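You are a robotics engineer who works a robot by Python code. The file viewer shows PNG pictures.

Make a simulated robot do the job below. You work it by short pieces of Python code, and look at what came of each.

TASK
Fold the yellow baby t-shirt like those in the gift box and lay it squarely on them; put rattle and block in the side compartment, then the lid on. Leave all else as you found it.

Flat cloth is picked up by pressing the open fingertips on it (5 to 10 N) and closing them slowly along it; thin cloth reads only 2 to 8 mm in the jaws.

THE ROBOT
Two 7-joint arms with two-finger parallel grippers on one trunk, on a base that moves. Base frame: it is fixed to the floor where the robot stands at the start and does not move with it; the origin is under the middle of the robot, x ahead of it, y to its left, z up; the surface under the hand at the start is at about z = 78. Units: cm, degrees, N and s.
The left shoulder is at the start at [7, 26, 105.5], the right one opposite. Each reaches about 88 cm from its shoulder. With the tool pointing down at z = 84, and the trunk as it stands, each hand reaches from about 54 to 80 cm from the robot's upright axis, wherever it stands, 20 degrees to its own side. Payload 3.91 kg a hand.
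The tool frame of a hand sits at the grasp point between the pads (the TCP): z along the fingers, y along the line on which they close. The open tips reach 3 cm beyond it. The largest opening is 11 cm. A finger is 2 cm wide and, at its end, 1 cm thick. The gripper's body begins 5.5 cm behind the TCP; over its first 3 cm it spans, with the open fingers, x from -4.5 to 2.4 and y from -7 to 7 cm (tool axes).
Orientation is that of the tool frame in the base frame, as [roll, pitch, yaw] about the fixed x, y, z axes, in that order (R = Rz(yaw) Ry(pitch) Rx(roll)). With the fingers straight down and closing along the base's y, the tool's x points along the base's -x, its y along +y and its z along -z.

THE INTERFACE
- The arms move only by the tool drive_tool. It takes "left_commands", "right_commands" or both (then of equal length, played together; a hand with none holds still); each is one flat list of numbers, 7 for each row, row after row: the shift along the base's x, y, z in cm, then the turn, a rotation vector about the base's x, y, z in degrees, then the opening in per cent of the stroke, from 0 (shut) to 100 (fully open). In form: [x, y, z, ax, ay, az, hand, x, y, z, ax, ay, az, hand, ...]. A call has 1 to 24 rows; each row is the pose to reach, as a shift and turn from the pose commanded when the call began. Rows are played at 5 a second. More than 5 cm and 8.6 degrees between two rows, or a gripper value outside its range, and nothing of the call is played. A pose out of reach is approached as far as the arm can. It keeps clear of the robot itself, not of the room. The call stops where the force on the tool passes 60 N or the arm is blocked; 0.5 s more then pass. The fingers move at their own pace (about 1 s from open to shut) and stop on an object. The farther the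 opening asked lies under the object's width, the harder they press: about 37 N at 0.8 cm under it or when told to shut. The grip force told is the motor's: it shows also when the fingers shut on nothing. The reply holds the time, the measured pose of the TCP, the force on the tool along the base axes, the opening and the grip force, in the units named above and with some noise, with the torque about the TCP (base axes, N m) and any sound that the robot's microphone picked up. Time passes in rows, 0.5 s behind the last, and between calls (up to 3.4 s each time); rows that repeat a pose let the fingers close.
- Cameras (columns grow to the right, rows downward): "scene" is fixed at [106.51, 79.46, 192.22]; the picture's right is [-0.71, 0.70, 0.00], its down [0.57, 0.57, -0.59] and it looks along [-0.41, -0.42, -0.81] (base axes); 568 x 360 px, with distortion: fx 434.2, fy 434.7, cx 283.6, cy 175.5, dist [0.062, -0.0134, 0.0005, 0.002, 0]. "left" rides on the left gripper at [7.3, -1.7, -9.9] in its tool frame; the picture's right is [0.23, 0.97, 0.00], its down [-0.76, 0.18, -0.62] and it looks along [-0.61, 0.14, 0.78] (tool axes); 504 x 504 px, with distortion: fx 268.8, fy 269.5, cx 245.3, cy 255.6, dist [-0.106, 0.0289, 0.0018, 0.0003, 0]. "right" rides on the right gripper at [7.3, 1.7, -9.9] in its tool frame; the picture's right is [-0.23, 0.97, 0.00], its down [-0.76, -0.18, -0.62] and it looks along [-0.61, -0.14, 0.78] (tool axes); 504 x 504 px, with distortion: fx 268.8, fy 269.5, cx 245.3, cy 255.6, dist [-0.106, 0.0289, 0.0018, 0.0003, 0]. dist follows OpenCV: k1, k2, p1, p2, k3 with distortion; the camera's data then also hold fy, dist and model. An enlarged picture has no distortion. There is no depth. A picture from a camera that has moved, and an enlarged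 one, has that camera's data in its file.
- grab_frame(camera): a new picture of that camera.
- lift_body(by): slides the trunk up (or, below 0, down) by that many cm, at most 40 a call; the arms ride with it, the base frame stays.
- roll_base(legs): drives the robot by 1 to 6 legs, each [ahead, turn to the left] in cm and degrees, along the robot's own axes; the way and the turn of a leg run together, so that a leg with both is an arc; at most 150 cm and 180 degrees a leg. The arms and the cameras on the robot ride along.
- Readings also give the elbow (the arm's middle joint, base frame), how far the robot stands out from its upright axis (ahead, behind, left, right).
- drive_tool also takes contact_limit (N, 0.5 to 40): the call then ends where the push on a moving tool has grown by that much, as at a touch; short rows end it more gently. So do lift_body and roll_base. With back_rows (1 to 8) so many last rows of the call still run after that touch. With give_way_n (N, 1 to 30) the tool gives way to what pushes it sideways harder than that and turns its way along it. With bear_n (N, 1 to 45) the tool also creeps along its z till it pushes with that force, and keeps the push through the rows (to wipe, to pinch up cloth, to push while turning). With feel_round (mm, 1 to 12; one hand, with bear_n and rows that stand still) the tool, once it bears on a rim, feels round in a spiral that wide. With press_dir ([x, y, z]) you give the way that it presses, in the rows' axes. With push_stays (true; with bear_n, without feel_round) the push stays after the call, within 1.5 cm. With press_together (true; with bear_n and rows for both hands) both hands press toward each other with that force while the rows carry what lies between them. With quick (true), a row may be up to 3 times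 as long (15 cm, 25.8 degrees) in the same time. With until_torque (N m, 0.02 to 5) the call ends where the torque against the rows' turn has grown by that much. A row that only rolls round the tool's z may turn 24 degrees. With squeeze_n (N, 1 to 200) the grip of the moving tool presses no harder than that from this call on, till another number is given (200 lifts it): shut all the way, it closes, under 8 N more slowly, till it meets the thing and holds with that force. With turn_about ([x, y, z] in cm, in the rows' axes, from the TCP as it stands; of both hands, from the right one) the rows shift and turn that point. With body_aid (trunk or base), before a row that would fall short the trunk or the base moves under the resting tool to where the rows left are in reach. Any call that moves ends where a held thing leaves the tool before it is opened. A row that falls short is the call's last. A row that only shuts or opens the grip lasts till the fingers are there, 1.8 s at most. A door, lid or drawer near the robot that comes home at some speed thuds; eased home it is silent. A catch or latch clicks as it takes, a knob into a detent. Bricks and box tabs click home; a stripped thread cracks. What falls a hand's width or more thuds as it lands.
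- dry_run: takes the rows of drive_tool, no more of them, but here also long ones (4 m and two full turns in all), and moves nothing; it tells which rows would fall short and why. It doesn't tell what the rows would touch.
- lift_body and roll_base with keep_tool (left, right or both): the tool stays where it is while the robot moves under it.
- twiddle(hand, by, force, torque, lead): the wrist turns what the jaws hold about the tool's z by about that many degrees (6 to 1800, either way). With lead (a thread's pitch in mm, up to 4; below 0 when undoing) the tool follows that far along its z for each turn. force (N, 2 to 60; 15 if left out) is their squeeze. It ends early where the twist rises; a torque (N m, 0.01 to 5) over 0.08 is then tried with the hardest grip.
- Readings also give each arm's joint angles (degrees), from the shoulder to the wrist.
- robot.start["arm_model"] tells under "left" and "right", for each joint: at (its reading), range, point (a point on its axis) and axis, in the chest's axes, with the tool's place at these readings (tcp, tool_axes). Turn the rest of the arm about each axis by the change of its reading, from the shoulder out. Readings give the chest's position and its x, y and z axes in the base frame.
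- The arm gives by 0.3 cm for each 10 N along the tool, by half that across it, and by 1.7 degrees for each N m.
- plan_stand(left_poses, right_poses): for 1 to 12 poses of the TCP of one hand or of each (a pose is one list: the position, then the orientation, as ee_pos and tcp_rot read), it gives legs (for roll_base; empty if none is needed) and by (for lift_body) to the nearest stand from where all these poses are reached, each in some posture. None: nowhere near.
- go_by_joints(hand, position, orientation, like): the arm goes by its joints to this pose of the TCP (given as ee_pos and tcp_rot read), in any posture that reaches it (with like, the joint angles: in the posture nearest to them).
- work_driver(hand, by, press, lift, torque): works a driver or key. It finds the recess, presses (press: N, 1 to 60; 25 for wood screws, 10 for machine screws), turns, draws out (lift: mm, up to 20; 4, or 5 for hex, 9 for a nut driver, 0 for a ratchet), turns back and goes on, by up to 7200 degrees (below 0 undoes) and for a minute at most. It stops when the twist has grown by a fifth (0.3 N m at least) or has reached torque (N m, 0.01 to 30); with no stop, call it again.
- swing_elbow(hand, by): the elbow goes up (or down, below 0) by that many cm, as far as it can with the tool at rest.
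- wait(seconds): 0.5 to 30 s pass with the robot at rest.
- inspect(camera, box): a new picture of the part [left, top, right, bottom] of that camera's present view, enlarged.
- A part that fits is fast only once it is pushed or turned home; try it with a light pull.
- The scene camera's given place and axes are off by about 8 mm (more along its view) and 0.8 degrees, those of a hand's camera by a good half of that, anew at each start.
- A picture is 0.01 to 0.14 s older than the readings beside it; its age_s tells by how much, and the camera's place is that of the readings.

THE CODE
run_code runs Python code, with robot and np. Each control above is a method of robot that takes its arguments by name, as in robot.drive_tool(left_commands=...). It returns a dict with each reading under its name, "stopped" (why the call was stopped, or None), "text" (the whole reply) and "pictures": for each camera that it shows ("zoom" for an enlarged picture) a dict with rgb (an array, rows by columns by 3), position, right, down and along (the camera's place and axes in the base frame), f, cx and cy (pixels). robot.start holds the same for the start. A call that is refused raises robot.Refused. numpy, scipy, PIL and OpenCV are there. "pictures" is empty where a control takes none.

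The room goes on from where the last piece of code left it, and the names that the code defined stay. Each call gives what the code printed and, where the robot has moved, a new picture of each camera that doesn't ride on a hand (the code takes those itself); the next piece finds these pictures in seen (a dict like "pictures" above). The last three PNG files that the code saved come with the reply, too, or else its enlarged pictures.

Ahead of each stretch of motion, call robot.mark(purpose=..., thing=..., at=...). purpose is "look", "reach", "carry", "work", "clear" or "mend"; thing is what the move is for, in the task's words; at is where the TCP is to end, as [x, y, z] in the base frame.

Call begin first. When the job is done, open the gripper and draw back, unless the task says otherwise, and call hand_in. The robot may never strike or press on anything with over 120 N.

Request:
begin()

```text
The code runs in /workdir/runs/start0.
time_s: 0.0
left_ee_pos: [45.17, 38.79, 99.74]
left_tcp_rot: [-180.0, 0.0, 179.9]
left_ft_force: [0.0, 0.0, 0.0]
left_torque: [0.0, 0.0, 0.0]
left_grip_width: 11.0
left_finger_force: 0.2
left_joint angles: [-29.6, 136.9, 37.9, 112.5, -71.1, 35.3, 145.6]
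left_elbow: [23.4, 50.5, 129.5]
right_ee_pos: [38.22, -5.84, 114.41]
right_tcp_rot: [-180.0, 0.1, -179.9]
right_ft_force: [0.0, 0.0, 0.0]
right_torque: [0.0, 0.0, 0.0]
right_grip_width: 11.0
right_finger_force: 0.1
right_joint angles: [161.9, 6.5, -120.8, 104.5, -46.8, 63.8, -166.4]
right_elbow: [20.3, -27.7, 141.0]
trunk travel left (down, up): [-56.5, 37.5]
robot x, y, heading: [0.1, 0.04, -0.0]
stands out: [50.0, 28.0, 59.0, 35.0]
chest position: [0.01, 0.02, 105.49]
chest axes: [[1.0, 0.0, -0.0001], [0.0, 1.0, -0.0002], [0.0001, 0.0002, 1.0]]
at 0 s; pictures: scene
```

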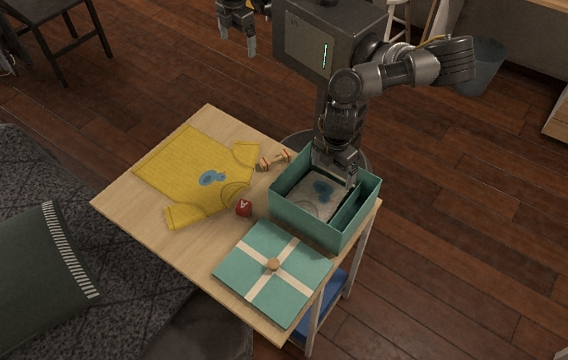

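```python
from PIL import Image
import cv2
print(robot.start.keys())
print({k:(v if k!='rgb' else v.shape) for k,v in robot.start['pictures']['scene'].items()})
def save(p,name,scale=1):
    im=Image.fromarray(p['rgb'] if isinstance(p,dict) else p)
    if scale!=1: im=im.resize((int(im.width*scale),int(im.height*scale)),Image.LANCZOS)
    im.save(name)
r=robot.inspect(camera='scene',box=[120,110,290,250]); z1=r['pictures']['zoom']; save(z1,'z1.png')
print({k:(v if k!='rgb' else v.shape) for k,v in z1.items()})
r=robot.inspect(camera='scene',box=[250,130,400,270]); z2=r['pictures']['zoom']; save(z2,'z2.png')
r=robot.grab_frame(camera='left'); L0=r['pictures']['left']; save(L0,'l0.png',2)
print({k:(v if k!='rgb' else v.shape) for k,v in L0.items()})
print(robot.start['arm_model'])
```

```text
dict_keys(['stopped', 'text', 'time_s', 'left_ee_pos', 'left_tcp_rot', 'left_ft_force', 'left_torque', 'left_grip_width', 'left_finger_force', 'left_joint angles', 'left_elbow', 'right_ee_pos', 'right_tcp_rot', 'right_ft_force', 'right_torque', 'right_grip_width', 'right_finger_force', 'right_joint angles', 'right_elbow', 'trunk travel left (down, up)', 'robot x, y, heading', 'stands out', 'chest position', 'chest axes', 'pictures', 'arm_model'])
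{'position': array([106.51,  79.46, 192.22]), 'right': array([-0.7117,  0.7025,  0.    ]), 'down': array([ 0.5672,  0.5745, -0.5901]), 'along': array([-0.4146, -0.42  , -0.8073]), 'f': 434.2, 'cx': 283.6, 'cy': 175.5, 'fy': 434.7, 'dist': array([ 0.062 , -0.0134,  0.0005,  0.002 ,  0.    ]), 'model': 'radial', 'age_s': 0.116, 'rgb': (360, 568, 3)}
{'position': array([106.51,  79.46, 192.22]), 'right': array([-0.7117,  0.7025,  0.    ]), 'down': array([ 0.5672,  0.5745, -0.5901]), 'along': array([-0.4146, -0.42  , -0.8073]), 'f': 1111.5, 'cx': 483.7, 'cy': 167.2, 'age_s': 0.116, 'rgb': (357, 568, 3)}
{'position': array([ 37.82,  37.19, 109.58]), 'right': array([-2.269e-01,  9.739e-01,  7.000e-04]), 'down': array([0.7611, 0.1768, 0.624 ]), 'along': array([ 0.6077,  0.1422, -0.7814]), 'f': 268.8, 'cx': 245.3, 'cy': 255.6, 'fy': 269.5, 'dist': array([-0.106 ,  0.0289,  0.0018,  0.0003,  0.    ]), 'model': 'radial', 'age_s': 0.028, 'rgb': (504, 504, 3)}
{'left': {'at': [-29.56, 136.9, 37.87, 112.48, -71.05, 35.25, 145.63], 'range': [[-66.0, 170.0], [-23.0, 147.0], [-147.0, 147.0], [2.0, 144.0], [-84.0, 84.0], [-115.0, 115.0], [-172.0, 172.0]], 'point': [[6.99, 18.76, 0.01], [6.99, 26.0, 0.01], [11.08, 33.75, 7.22], [23.39, 50.46, 23.98], [41.44, 36.21, 19.61], [45.14, 38.74, 13.28], [45.14, 38.74, 7.78]], 'axis': [[0.0, -1.0, -0.0002], [0.8699, 0.0001, -0.4932], [-0.3601, -0.6832, -0.6353], [0.2681, 0.5765, -0.7719], [-0.6744, -0.4599, -0.5777], [-0.5637, 0.826, 0.0005], [-0.0003, -0.0008, 1.0]], 'slides': [False, False, False, False, False, False, False], 'tcp': [45.15, 38.75, -5.72], 'tool_axes': [[-1.0, 0.0011, -0.0003], [0.0011, 1.0, 0.0008], [0.0003, 0.0008, -1.0]]}, 'right': {'at': [161.94, 6.54, -120.84, 104.53, -46.84, 63.79, -166.4], 'range': [[-66.0, 170.0], [-23.0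, 147.0], [-147.0, 147.0], [2.0, 144.0], [-84.0, 84.0], [-115.0, 115.0], [-172.0, 172.0]], 'point': [[6.99, -18.79, 0.01], [6.99, -26.03, 0.0], [10.48, -27.33, 10.73], [20.24, -27.7, 35.54], [31.41, -7.55, 31.35], [38.17, -5.9, 27.94], [38.18, -5.89, 22.44]], 'axis': [[0.0, -1.0, -0.0002], [0.9508, 0.0, -0.3099], [0.3079, -0.1141, 0.9446], [-0.7982, 0.5092, 0.3217], [0.4279, 0.1036, 0.8979], [-0.2369, 0.9715, 0.0008], [0.0012, 0.0012, -1.0]], 'slides': [False, False, False, False, False, False, False], 'tcp': [38.19, -5.88, 8.94], 'tool_axes': [[-1.0, -0.0018, -0.0012], [-0.0018, 1.0, 0.0012], [0.0012, 0.0012, -1.0]]}}
at 0 s; pictures: z1.png, z2.png, l0.png
```

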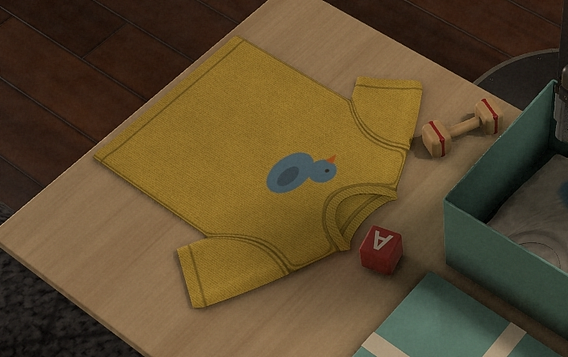

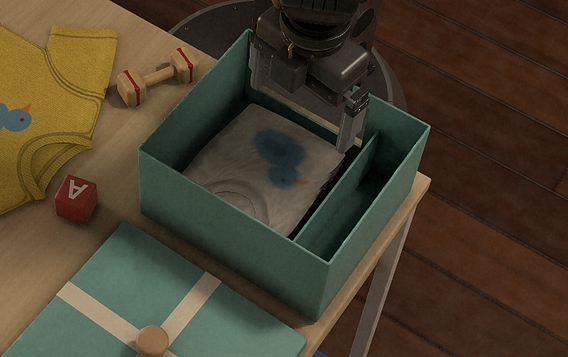

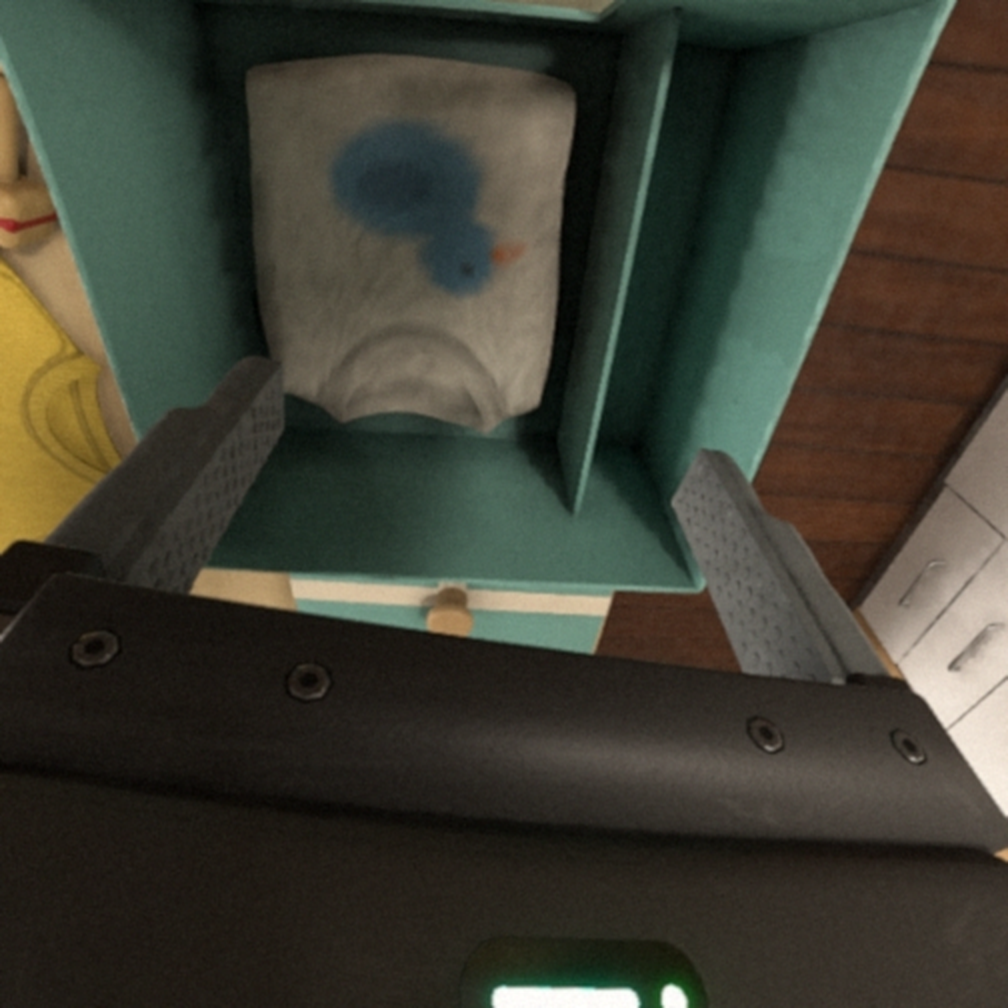

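```python
r=robot.grab_frame(camera='right'); R0=r['pictures']['right']; save(R0,'r0.png',2)
print({k:(v if k!='rgb' else v.shape) for k,v in R0.items()})
r=robot.inspect(camera='scene',box=[275,160,365,240]); z3=r['pictures']['zoom']; save(z3,'z3.png',2)
r=robot.inspect(camera='left',box=[90,0,330,240]); z4=r['pictures']['zoom']; save(z4,'z4.png',2)
S0=robot.start['pictures']['scene']
```

```text
{'position': array([ 30.89,  -4.24, 124.28]), 'right': array([0.2247, 0.9744, 0.0017]), 'down': array([ 0.7609, -0.1765,  0.6244]), 'along': array([ 0.6087, -0.139 , -0.7811]), 'f': 268.8, 'cx': 245.3, 'cy': 255.6, 'fy': 269.5, 'dist': array([-0.106 ,  0.0289,  0.0018,  0.0003,  0.    ]), 'model': 'radial', 'age_s': 0.048, 'rgb': (504, 504, 3)}
at 0 s; pictures: r0.png, z3.png, z4.png
```

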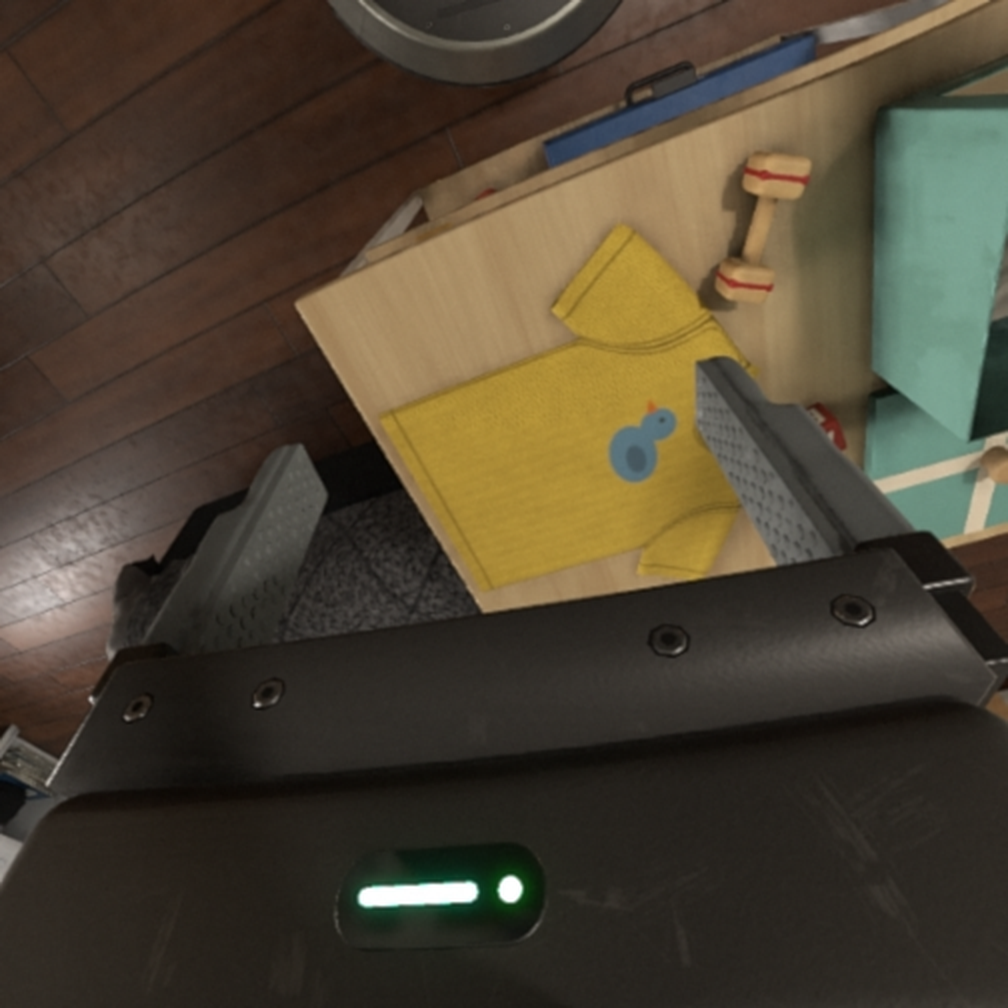

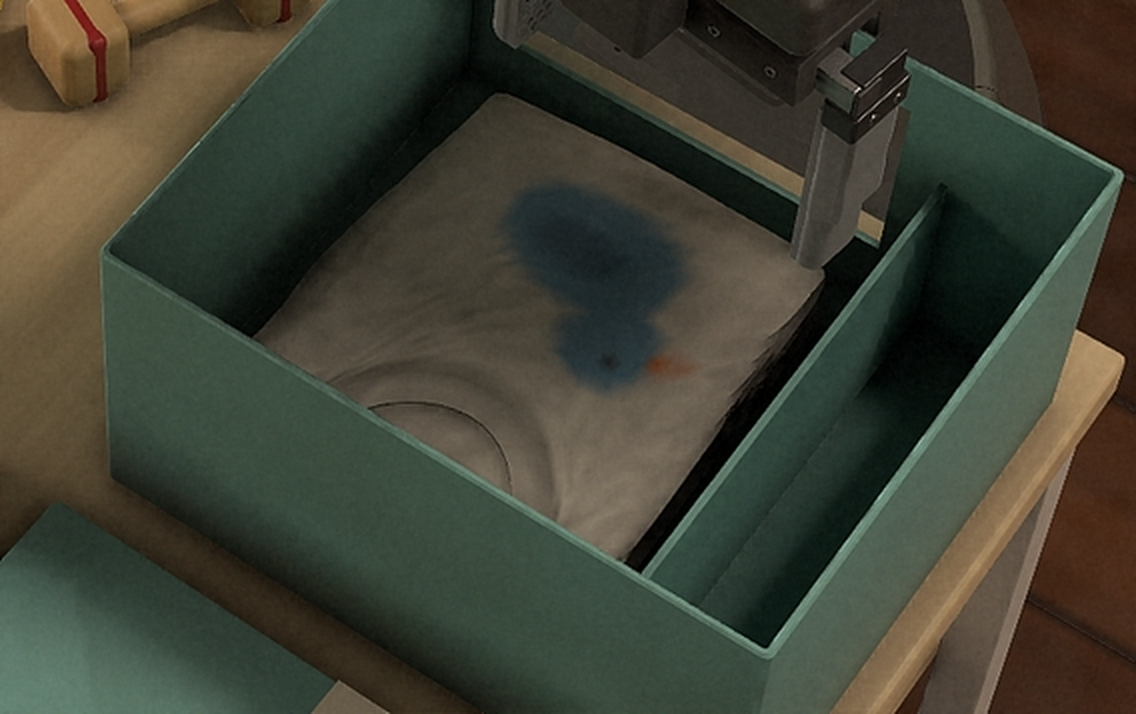

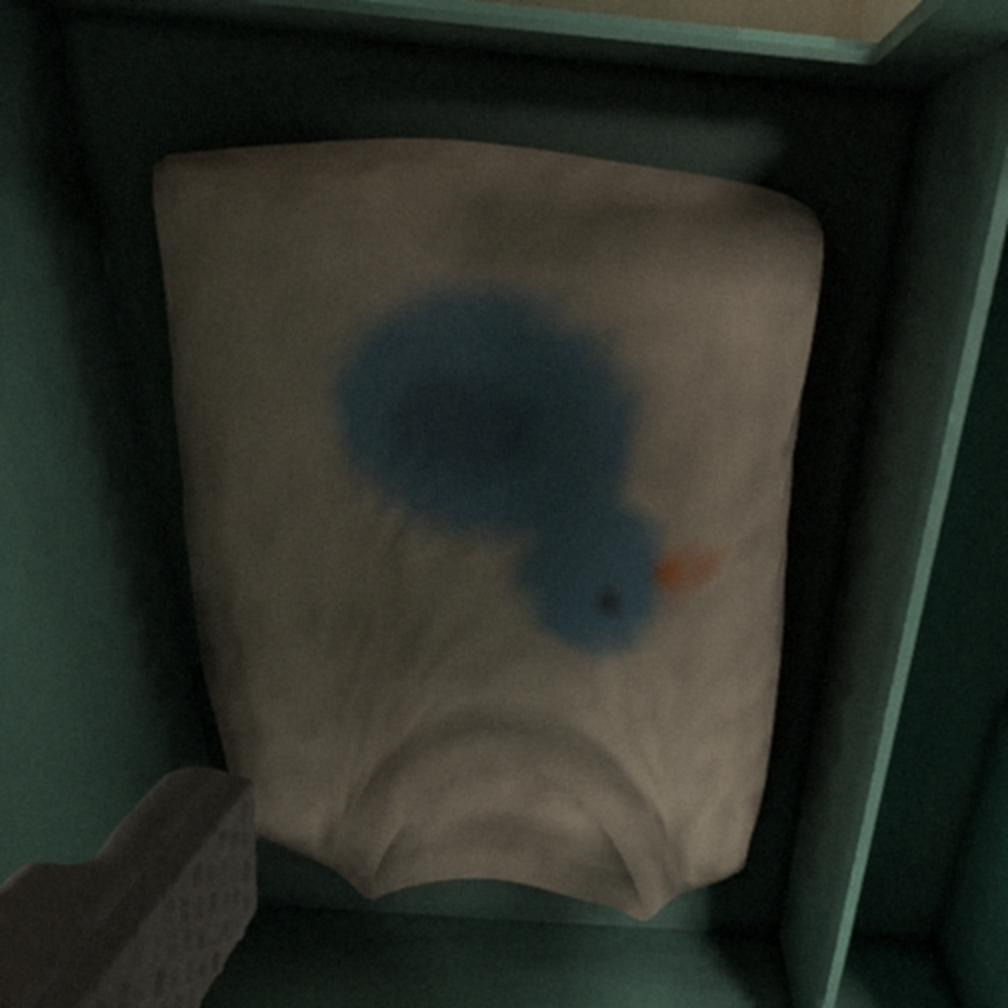

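```python
def K_of(p): return np.array([[p['f'],0,p['cx']],[0,p.get('fy',p['f']),p['cy']],[0,0,1.]])
def Rm(p):
    R=np.array([p['right'],p['down'],p['along']],float)
    u,s,vt=np.linalg.svd(R); return u@vt
def dist_of(p): return np.array(p['dist'],float) if 'dist' in p and p['dist'] is not None else np.zeros(5)
def ray(p,uv):
    n=cv2.undistortPointsIter(np.array([[uv]],float),K_of(p),dist_of(p),None,None,(3,50,1e-9))[0,0]
    d=Rm(p).T@np.array([n[0],n[1],1.]); return d/np.linalg.norm(d)
def onz(p,uv,z):
    d=ray(p,uv); o=np.array(p['position']); return o+d*(z-o[2])/d[2]
def proj(p,P):
    P=np.atleast_2d(np.array(P,float)); c=(P-np.array(p['position']))@Rm(p).T
    x=c[:,0]/c[:,2]; y=c[:,1]/c[:,2]; k1,k2,p1,p2,k3=dist_of(p); r2=x*x+y*y
    f=1+k1*r2+k2*r2**2+k3*r2**3
    xd=x*f+2*p1*x*y+p2*(r2+2*x*x); yd=y*f+p1*(r2+2*y*y)+2*p2*x*y
    K=K_of(p); uv=np.stack([K[0,0]*xd+K[0,2],K[1,1]*yd+K[1,2]],1)
    uv[c[:,2]<=0]=-1e4
    return uv
def tri(obs):
    A=np.zeros((3,3)); b=np.zeros(3)
    for p,uv in obs:
        d=ray(p,uv); M=np.eye(3)-np.outer(d,d); A+=M; b+=M@np.array(p['position'])
    X=np.linalg.solve(A,b)
    res=[np.linalg.norm(np.cross(X-np.array(p['position']),ray(p,uv))) for p,uv in obs]
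    return X,res
def ortho(p,z,x0,x1,y0,y1,s=12,grid=5,gain=1.0):
    # picture: up = +x, left = +y
    H=int((x1-x0)*s); W=int((y1-y0)*s)
    xs=x1-(np.arange(H)+.5)/s; ys=y1-(np.arange(W)+.5)/s
    X,Y=np.meshgrid(xs,ys,indexing='ij')
    uv=proj(p,np.stack([X.ravel(),Y.ravel(),np.full(X.size,z)],1)).reshape(H,W,2).astype(np.float32)
    im=cv2.remap(p['rgb'],uv[...,0],uv[...,1],cv2.INTER_CUBIC)
    im=np.clip(im.astype(float)*gain,0,255).astype(np.uint8)
    if grid:
        ov=im.copy()
        for x in np.arange(np.ceil(x0/grid)*grid,x1,grid):
            v=int((x1-x)*s); cv2.line(ov,(0,v),(W,v),(255,255,255),1)
        for y in np.arange(np.ceil(y0/grid)*grid,y1,grid):
            u=int((y1-y)*s); cv2.line(ov,(u,0),(u,H),(255,255,255),1)
        im=cv2.addWeighted(ov,.3,im,.7,0)
        for x in np.arange(np.ceil(x0/grid)*grid,x1,grid):
            v=int((x1-x)*s); cv2.putText(im,'%g'%x,(2,v-2),0,.45,(255,255,255),1)
        for y in np.arange(np.ceil(y0/grid)*grid,y1,grid):
            u=int((y1-y)*s); cv2.putText(im,'%g'%y,(u+2,12),0,.45,(255,255,255),1)
    return im
r=robot.inspect(camera='scene',box=[80,90,400,360]); zall=r['pictures']['zoom']
save(ortho(zall,78,20,95,-30,60,12,gain=1.4),'o1.png')
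save(ortho(R0,78,20,95,-30,60,12),'o2.png')
# triangulate
pts={'hem near':((238,37),(381,416)),'hem far':((95,155),(490,589)),'sleeve near a':((357,76),(553,311)),'sleeve near b':((422,83),(625,224)),'eye':((326,171),(661,420)),'sleeve far a':((177,249),(638,571))}
for k,(a,b) in pts.items():
    print(k,tri([(z1,a),(R0,(b[0]/2-.25,b[1]/2-.25))]))
```

```text
hem near (array([ 54.89310185, -21.92935182,  74.85510099]), [np.float64(0.6597159525102856), np.float64(0.6597159525102797)])
hem far (array([ 81.42625551, -16.57825759,  76.41804432]), [np.float64(0.9297523980652149), np.float64(0.9297523980652052)])
sleeve near a (array([47.95110862, -3.04697979, 76.48838138]), [np.float64(1.0876238359233052), np.float64(1.0876238359233015)])
sleeve near b (array([42.1558858 ,  3.94518156, 76.37550693]), [np.float64(1.1809237291540597), np.float64(1.180923729154061)])
eye (array([61.32520615,  6.12102553, 76.25123953]), [np.float64(0.9559989058782131), np.float64(0.9559989058782026)])
sleeve far a (array([82.20845743,  2.5872722 , 76.59932595]), [np.float64(0.7743878159219845), np.float64(0.7743878159219664)])
at 0 s; pictures: o1.png, o2.png
```

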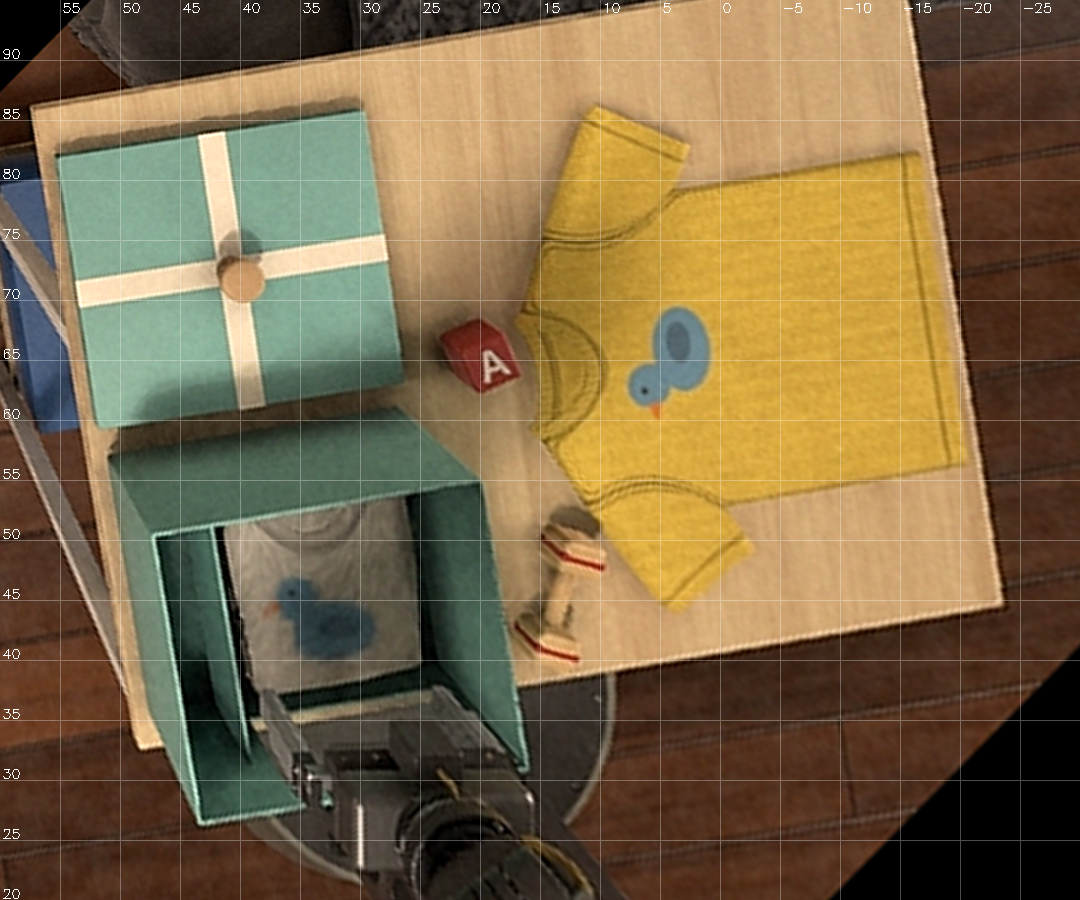

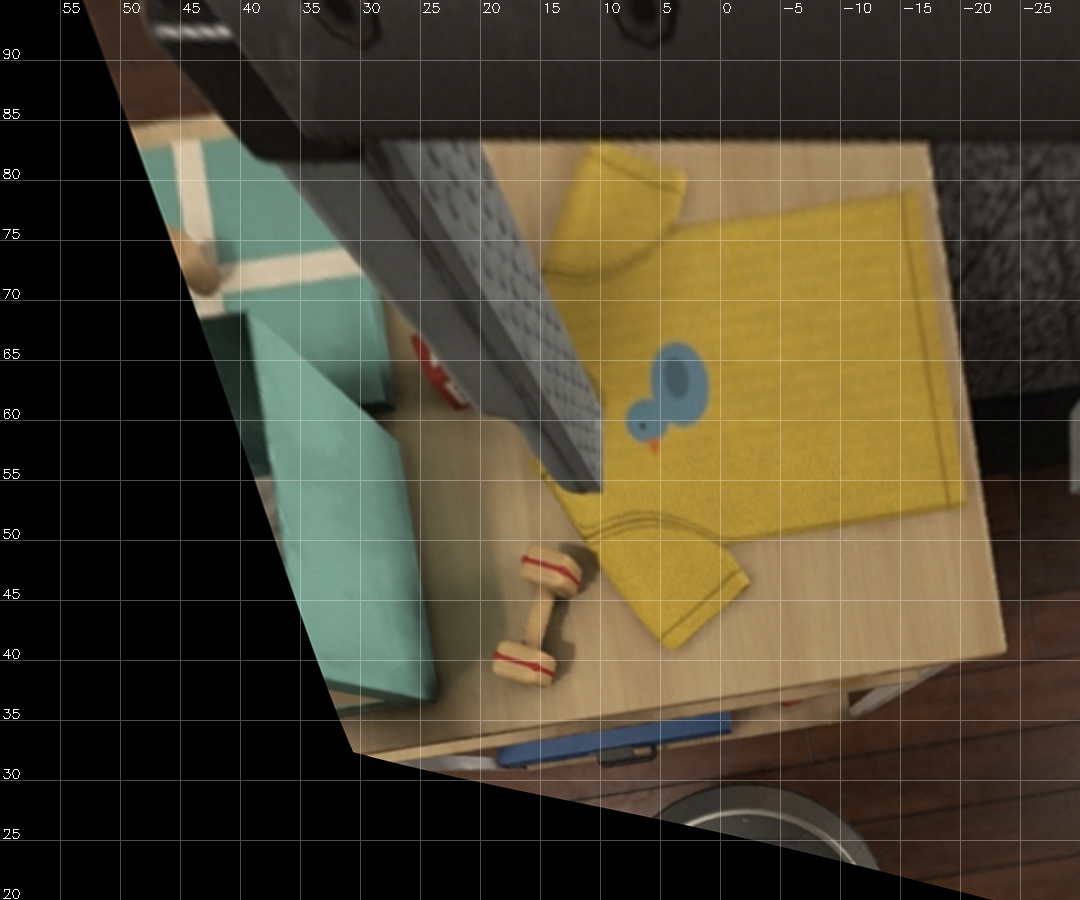

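```python
import time
from scipy.spatial.transform import Rotation as Rot
def toolR(rpy): return Rot.from_euler('xyz',rpy,degrees=True).as_matrix()
def zoom(cam,box,name=None,scale=2,gain=1):
    z=robot.inspect(camera=cam,box=box)['pictures']['zoom']
    if name: save(np.clip(z['rgb']*float(gain),0,255).astype(np.uint8),name,scale)
    return z
def mark(p,P,scale=2,gain=1.3,col=(255,0,255)):
    im=np.array(Image.fromarray(np.clip(p['rgb']*float(gain),0,255).astype(np.uint8)).resize((p['rgb'].shape[1]*scale,p['rgb'].shape[0]*scale),Image.LANCZOS))
    if len(P):
      for uv in proj(p,P):
        if abs(uv).max()<5000: cv2.drawMarker(im,(int(round((uv[0]+.5)*scale-.5)),int(round((uv[1]+.5)*scale-.5))),col,cv2.MARKER_CROSS,9,1)
    return im
def tips(pos,rpy,w=11):
    R=toolR(rpy); return np.array([np.array(pos)+R@np.array([a,s*(w/2+b),3]) for s in(-1,1) for a in(-1,1) for b in (0,1)])
st=robot.start
zr=zoom('scene',[195,0,290,65]); save(mark(zr,tips(st['right_ee_pos'],st['right_tcp_rot']),gain=2),'a.png')
zl=zoom('scene',[290,135,385,200]); save(mark(zl,tips(st['left_ee_pos'],st['left_tcp_rot']),gain=2),'b.png')
save(np.hstack([mark(L0,tips(st['left_ee_pos'],st['left_tcp_rot']))[300:700],]),'c.png')
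print(st['left_ee_pos'],st['right_ee_pos'])
```

```text
[45.17, 38.79, 99.74] [38.22, -5.84, 114.41]
at 0 s; pictures: a.png, b.png, c.png
```

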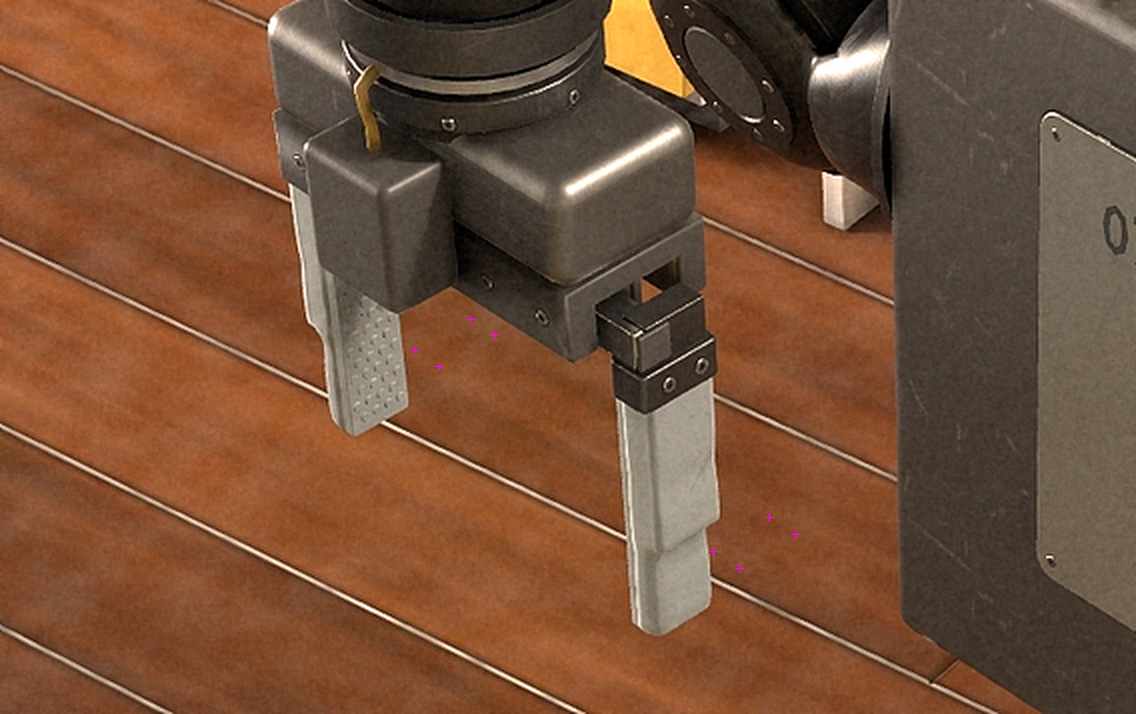

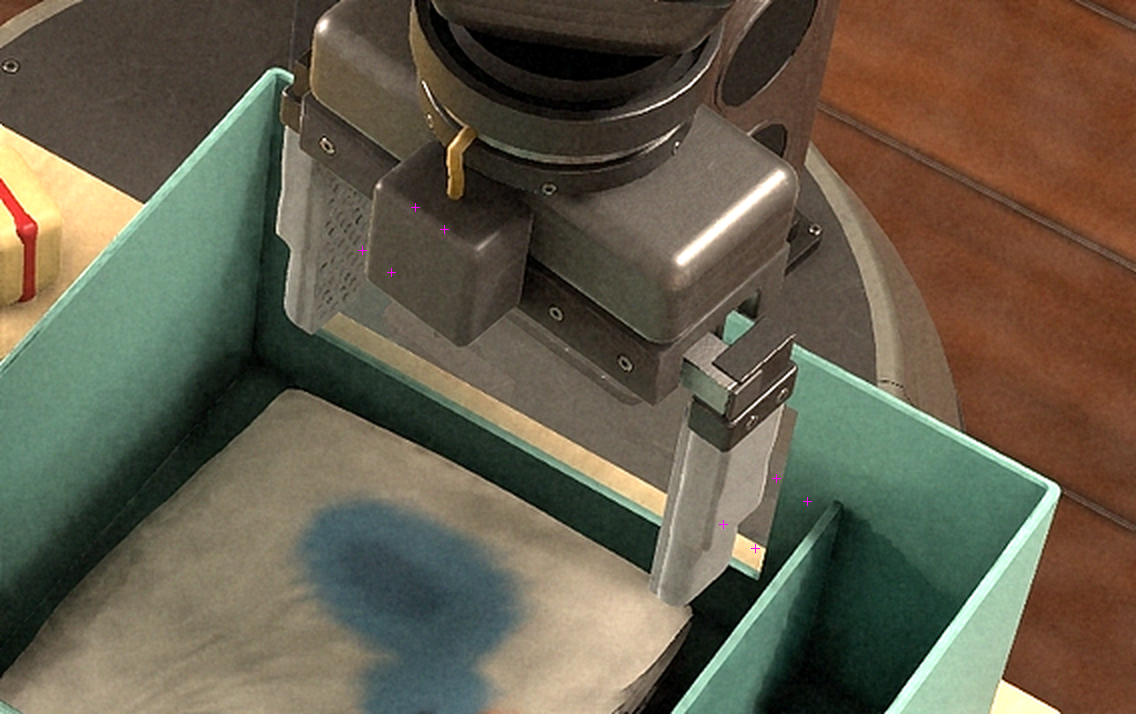

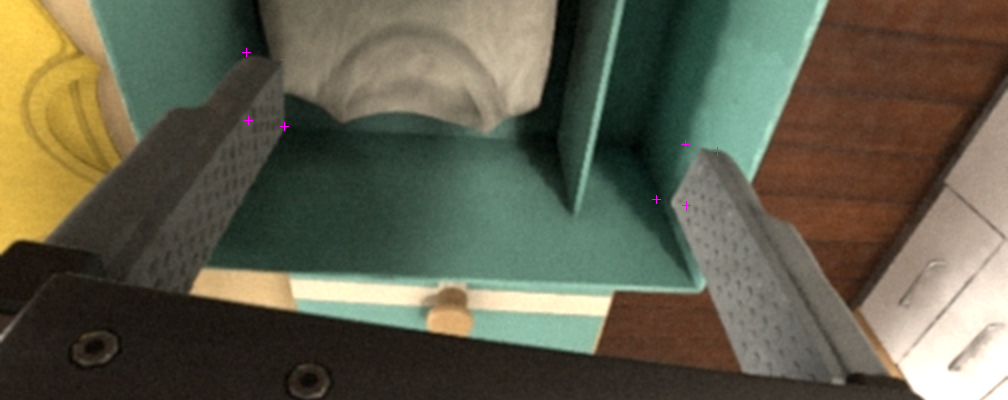

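```python
za=zoom('scene',[120,110,290,240],'a.png',2,1.5)
zb=zoom('right',[130,40,430,340],'b.png',2,1.2)
zc=zoom('right',[330,0,504,290],'c.png',2,1.2)
print(za['rgb'].shape,zb['rgb'].shape,zc['rgb'].shape)
```

```text
(357, 568, 3) (504, 504, 3) (504, 504, 3)
at 0 s; pictures: a.png, b.png, c.png
```

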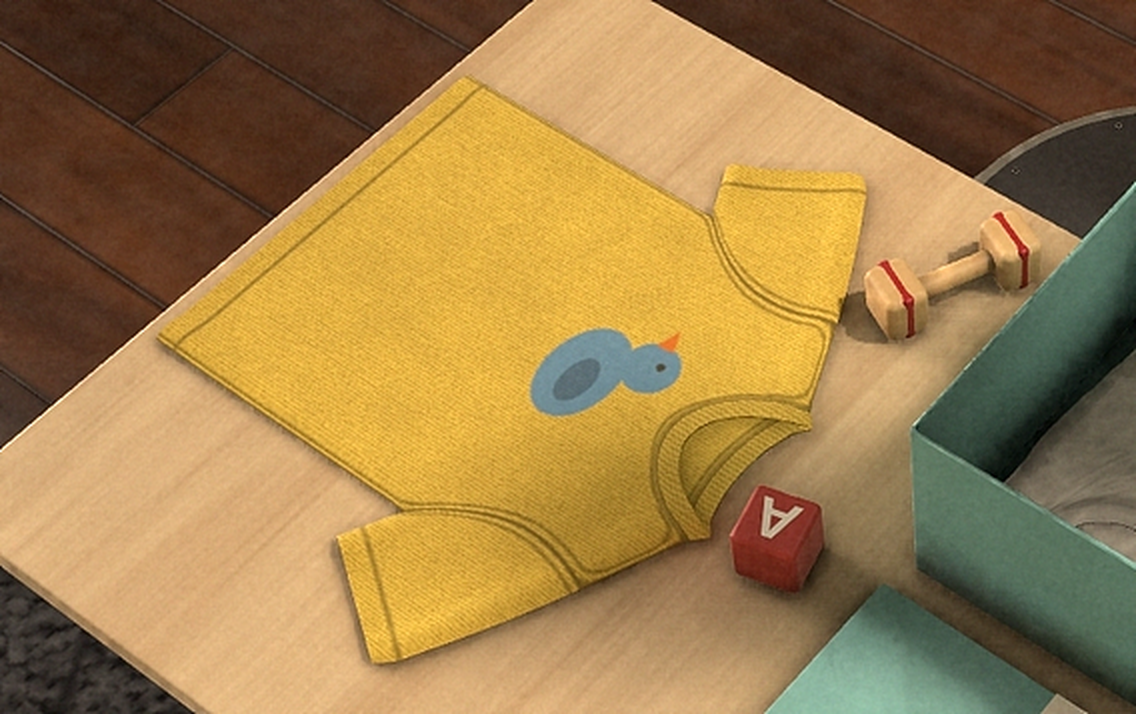

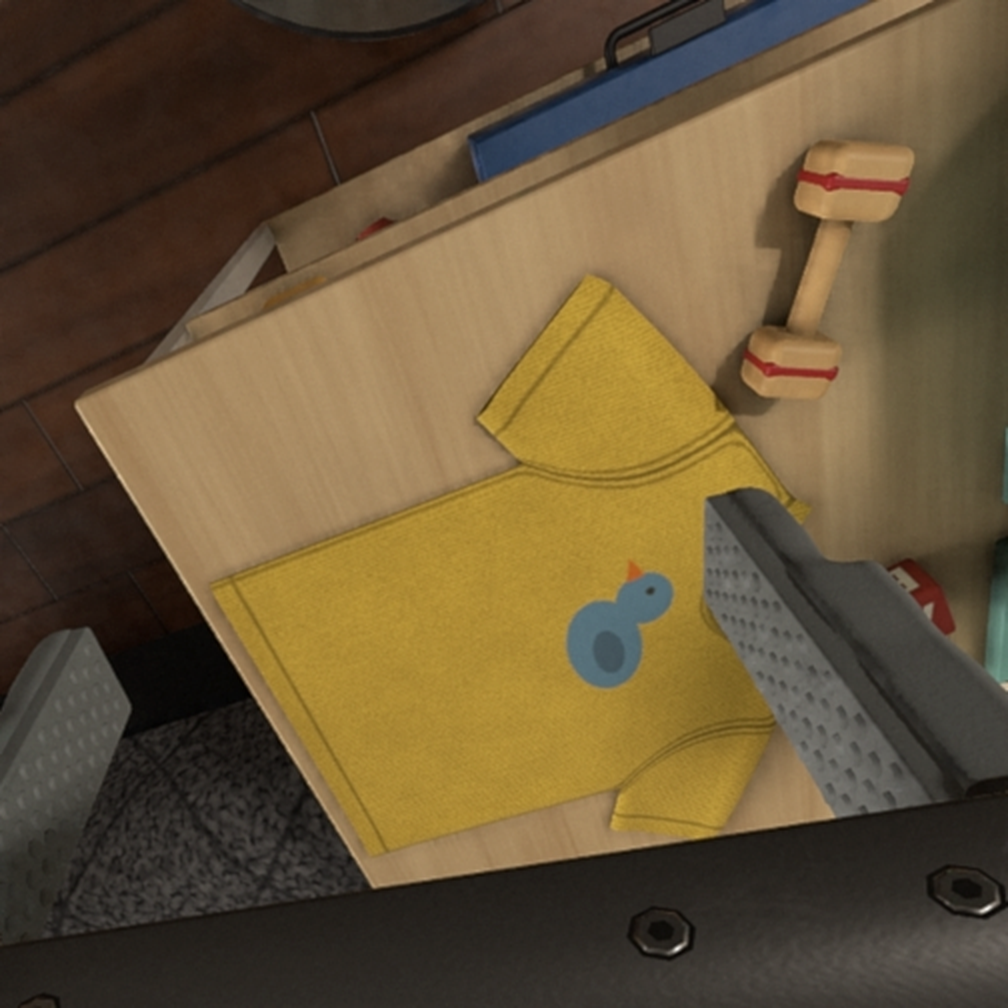

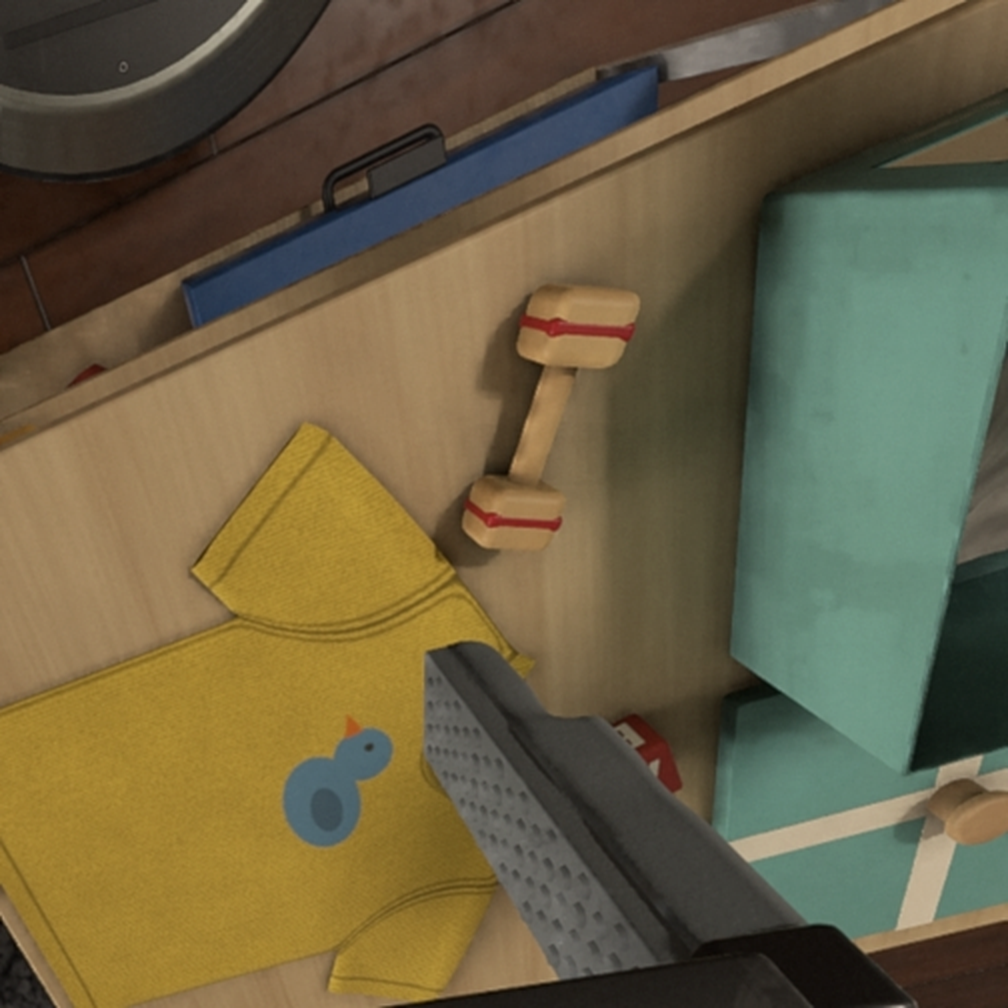

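```python
zd=zoom('scene',[255,135,395,262],'a.png',2,1.8)
ze=zoom('scene',[200,205,345,340],'b.png',2,1.6)
zf=zoom('left',[0,0,504,340],'c.png',2,1.4)
print(zd['rgb'].shape,ze['rgb'].shape,zf['rgb'].shape)
```

```text
(357, 568, 3) (357, 568, 3) (504, 504, 3)
at 0 s; pictures: a.png, b.png, c.png
```

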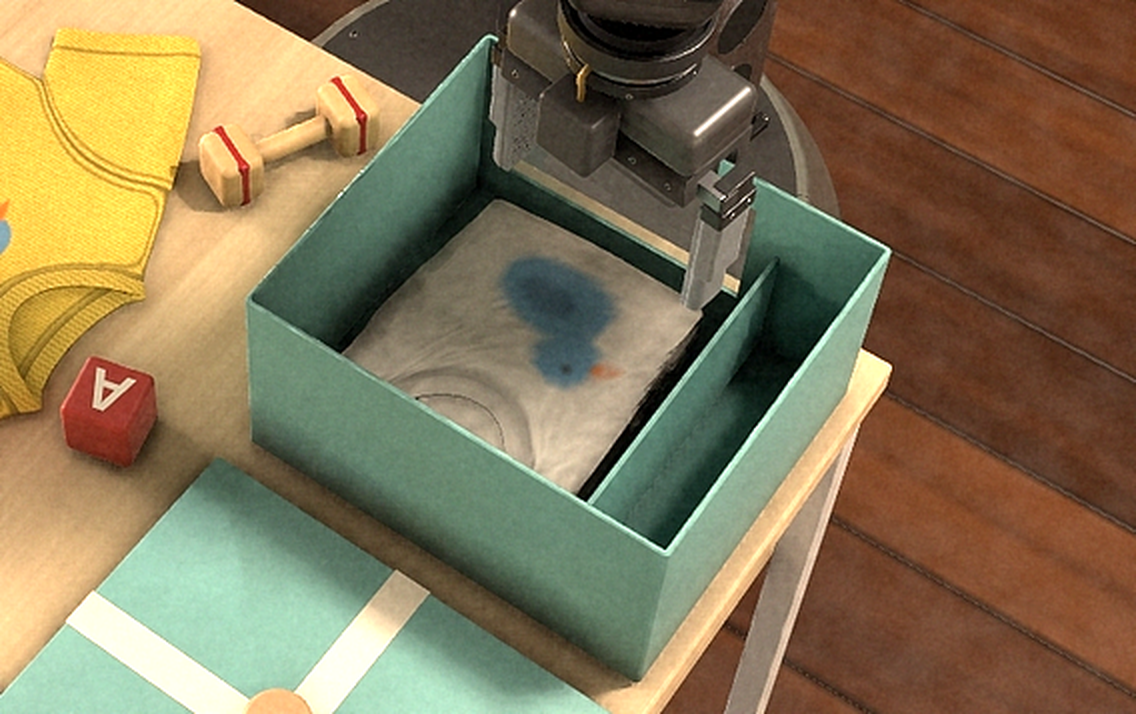

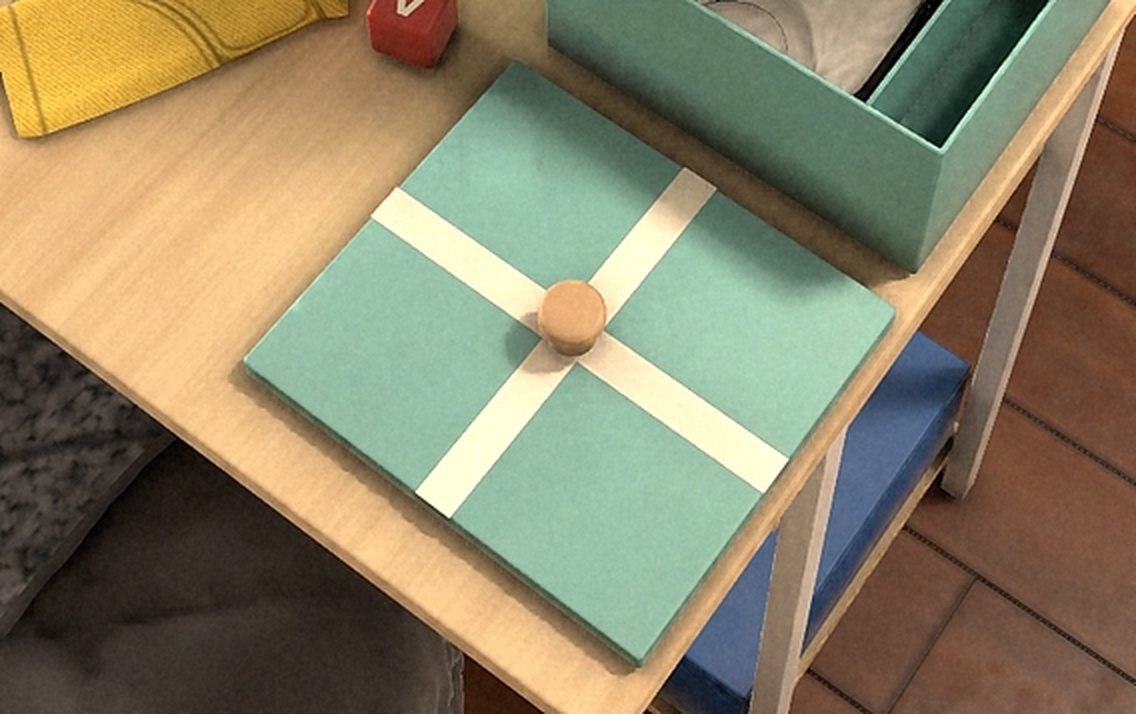

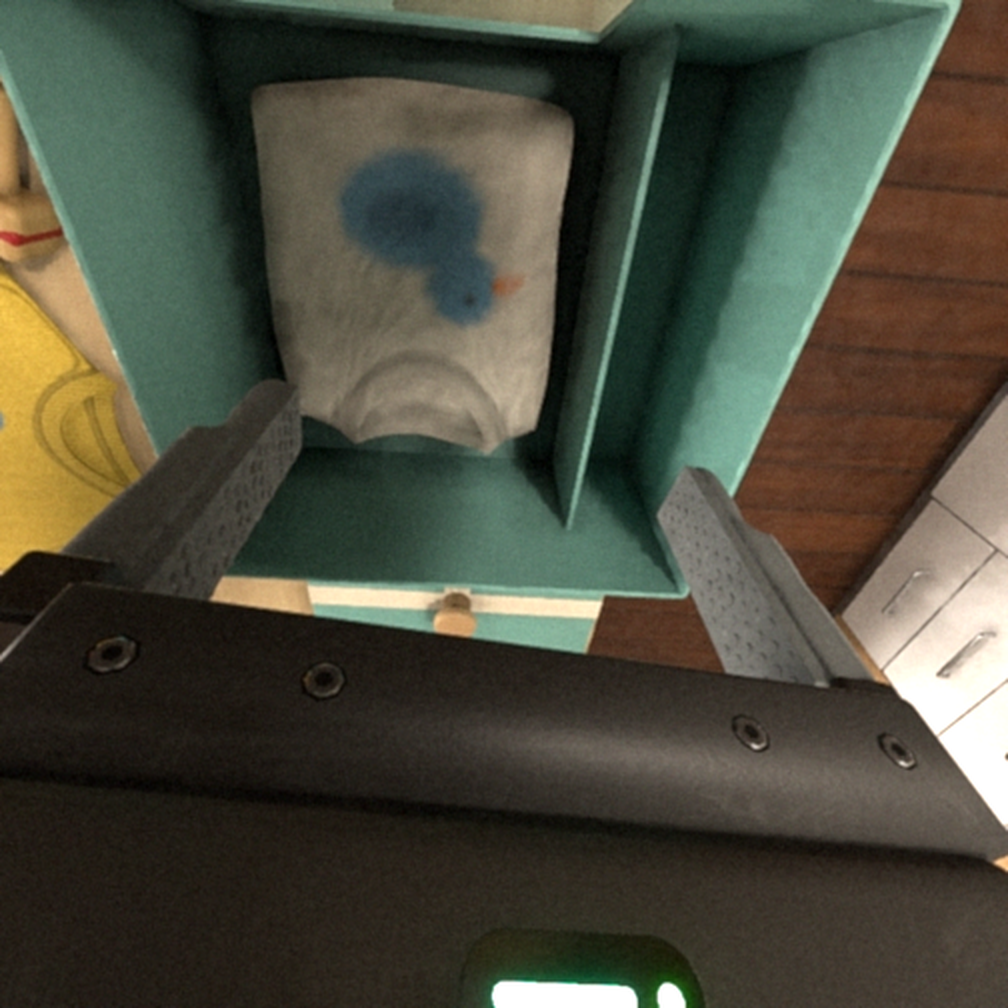

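```python
from scipy.optimize import least_squares
def U(uv,s=2): return ((uv[0]+.5)/s-.5,(uv[1]+.5)/s-.5)
CAL={'scene':np.zeros(6),'left':np.zeros(6),'right':np.zeros(6)}
def fix(p,cam,d=None):
    d=CAL[cam] if d is None else d
    R=Rm(p); q=dict(p)
    q['position']=np.array(p['position'])+R.T@d[:3]
    R2=Rot.from_rotvec(np.radians(d[3:])).as_matrix()@R
    q['right'],q['down'],q['along']=R2
    return q
OBS={
'eye':[('scene',za,(661,368)),('right',zb,(650,591))],
'beak':[('scene',za,(680,332)),('right',zb,(631,560))],
'hemN':[('scene',za,(467,75)),('right',zb,(212,583))],
'hemF':[('scene',za,(159,336)),('right',zb,(372,855))],
'slNa':[('scene',za,(726,165)),('right',zb,(476,419))],
'slNb':[('scene',za,(864,175)),('right',zb,(590,274))],
'slFa':[('scene',za,(335,537)),('right',zb,(611,829))],
'colN':[('scene',za,(811,430)),('right',zb,(811,509))],
'wing':[('scene',za,(577,379)),('right',zb,(610,652))],
'bTFm':[('scene',zd,(249,298)),('right',zc,(907,773))],
'bBFm':[('scene',zd,(253,441)),('right',zc,(731,654))],
'bTFp':[('scene',zd,(667,555)),('left',zf,(686,595))],
'bTNp':[('scene',zd,(889,251)),('left',zf,(958,-2))],
'seye':[('scene',zd,(566,369)),('left',zf,(470,300))],
'scor':[('scene',zd,(497,199)),('left',zf,(253,90))],
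'div':[('scene',zd,(776,259)),('left',zf,(676,29))],
'notch':[('scene',zd,(738,296)),('left',zf,(598,38))],
'knob':[('scene',ze,(572,311)),('left',zf,(455,624))],
}
tr=tips(st['right_ee_pos'],st['right_tcp_rot']); tl=tips(st['left_ee_pos'],st['left_tcp_rot'])
# order: s(-1,1), a(-1,1), b(0,1)
KN=[('scene',zr,(355,436),tr[0],3),('scene',zr,(409,408),tr[2],3),('scene',zr,(655,636),tr[5],3),('scene',zr,(711,604),tr[7],3),
    ('scene',zl,(312,335),tl[0],3),('scene',zl,(683,606),tl[5],3),('scene',zl,(731,562),tl[7],3),
    ('left',L0,(281,364),tl[2],5),('left',L0,(284,427),tl[0],5),('left',L0,(700,450),tl[6],5),('left',L0,(671,502),tl[4],5),
    ('right',R0,(697,362),tr[6],5),('right',R0,(697,424),tr[4],5),('right',R0,(303,446),tr[2],5),('right',R0,(328,497),tr[0],5)]
for c,p,uv,P,s in KN: print(c,np.round(proj(p,P)[0]*2-uv,1))
FLAT=['eye','beak','hemN','hemF','slNa','slNb','slFa','colN','wing']
def bundle(OBS,KN,FLAT,zprior=None):
    names=list(OBS)
    X0=np.array([tri([(p,U(uv)) for c,p,uv in OBS[n]])[0] for n in names])
    def f(x):
        D={'scene':x[:6],'left':x[6:12],'right':x[12:18]}; zt=x[18]; X=x[19:].reshape(-1,3); r=[]
        r+=list(D['scene']/np.array([.7,.7,1.2,.7,.7,.7]))
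        for c in('left','right'): r+=list(D[c]/np.array([.3,.3,.5,.4,.4,.4]))
        for n,P in zip(names,X):
            for c,p,uv in OBS[n]: r+=list((proj(fix(p,c,D[c]),P)[0]-U(uv))/1.0)
            if n in FLAT: r.append((P[2]-zt)/.15)
        for c,p,uv,P,s in KN: r+=list((proj(fix(p,c,D[c]),P)[0]-U(uv))/(s/1.5))
        if zprior: r.append((zt-zprior[0])/zprior[1])
        return np.array(r)
    s=least_squares(f,np.r_[np.zeros(18),78,X0.ravel()],loss='soft_l1')
    x=s.x; print('cost',s.cost,'zt',x[18]); print(np.round(x[:18].reshape(3,6),2))
    cov=np.linalg.inv(s.jac.T@s.jac); print('sd zt',np.sqrt(cov[18,18]))
    D={'scene':x[:6],'left':x[6:12],'right':x[12:18]}
    for n,P in zip(names,x[19:].reshape(-1,3)): print(n,np.round(P,2),[np.round(proj(fix(p,c,D[c]),P)[0]-U(uv),1).tolist() for c,p,uv in OBS[n]])
    for c,p,uv,P,s in KN: print(c,np.round(proj(fix(p,c,D[c]),P)[0]-U(uv),1))
    return D,dict(zip(names,x[19:].reshape(-1,3)))
D,PT=bundle(OBS,KN,FLAT); CAL.update(D)
```

```text
scene [ 82.3 -70.2]
scene [ 84.2 -73.9]
scene [ 83.5 -68.5]
scene [ 83.6 -70.8]
scene [ 78.4 -63.4]
scene [ 71.2 -58.2]
scene [ 75.9 -61.1]
left [ 3.4 -5.4]
left [-0.1 -1.2]
left [-15.4  -6.9]
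left [-15.1  -3.8]
right [-2.3 -4.5]
right [-1.8  0.7]
right [-8.1 -4.2]
right [-4.5 -0. ]
cost 8.773051523205211 zt 78.31996851296012
[[ 0.26 -0.31  0.04 -0.62 -0.78 -0.34]
 [-0.13 -0.13  0.52 -0.16  0.28 -0.28]
 [-0.07  0.01 -0.37  0.06  0.24  0.05]]
sd zt 0.29105340836317517
eye [59.35  6.26 78.27] [[-0.2, -0.3], [0.3, -0.0]]
beak [56.84  5.13 78.34] [[0.0, 0.1], [-0.1, -0.0]]
hemN [ 52.68 -20.67  78.27] [[1.0, 0.1], [-0.3, 1.0]]
hemF [ 78.99 -16.66  78.32] [[0.1, 0.1], [-0.2, 0.2]]
slNa [46.18 -2.82 78.43] [[-0.3, 0.6], [-0.2, -0.4]]
slNb [40.51  3.84 78.35] [[-0.4, 0.2], [0.0, -0.3]]
slFa [80.08  2.5  78.41] [[-0.0, 0.3], [-0.3, -0.4]]
colN [56.03 15.76 78.15] [[-0.2, -0.6], [0.5, 0.2]]
wing [63.4   3.47 78.32] [[0.1, 0.0], [-0.1, 0.1]]
bTFm [58.05 26.87 91.35] [[0.1, -0.0], [-0.0, 0.1]]
bBFm [58.14 26.86 77.83] [[-0.0, 0.0], [0.0, -0.0]]
bTFp [54.38 51.3  91.22] [[0.6, 0.0], [-0.6, 0.2]]
bTNp [32.79 47.94 91.29] [[0.2, -0.1], [-0.1, 0.0]]
seye [44.77 37.44 81.95] [[-0.1, -0.0], [0.1, -0.0]]
scor [38.73 26.94 81.76] [[0.1, 0.1], [-0.1, 0.0]]
div [33.97 42.42 86.36] [[-0.1, 0.0], [0.1, -0.0]]
notch [33.96 40.66 81.15] [[-0.6, 0.0], [0.3, -0.1]]
knob [70.29 41.16 82.06] [[-0.0, -0.0], [0.1, -0.0]]
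scene [-0.6  0.2]
scene [ 0.3 -1.7]
scene [0.3 0.5]
scene [ 0.2 -0.7]
scene [ 1.2 -0.4]
scene [-2.2  1.2]
scene [-0.1 -0.4]
left [ 1.6 -1.6]
left [0.1 1.7]
left [-0.4 -1.9]
left [-1.   0.6]
right [-1.  -0.5]
right [-0.6  1.2]
right [ 0.9 -1.6]
right [ 2.1 -0.1]
at 0 s; pictures: none, as the robot has not moved
```

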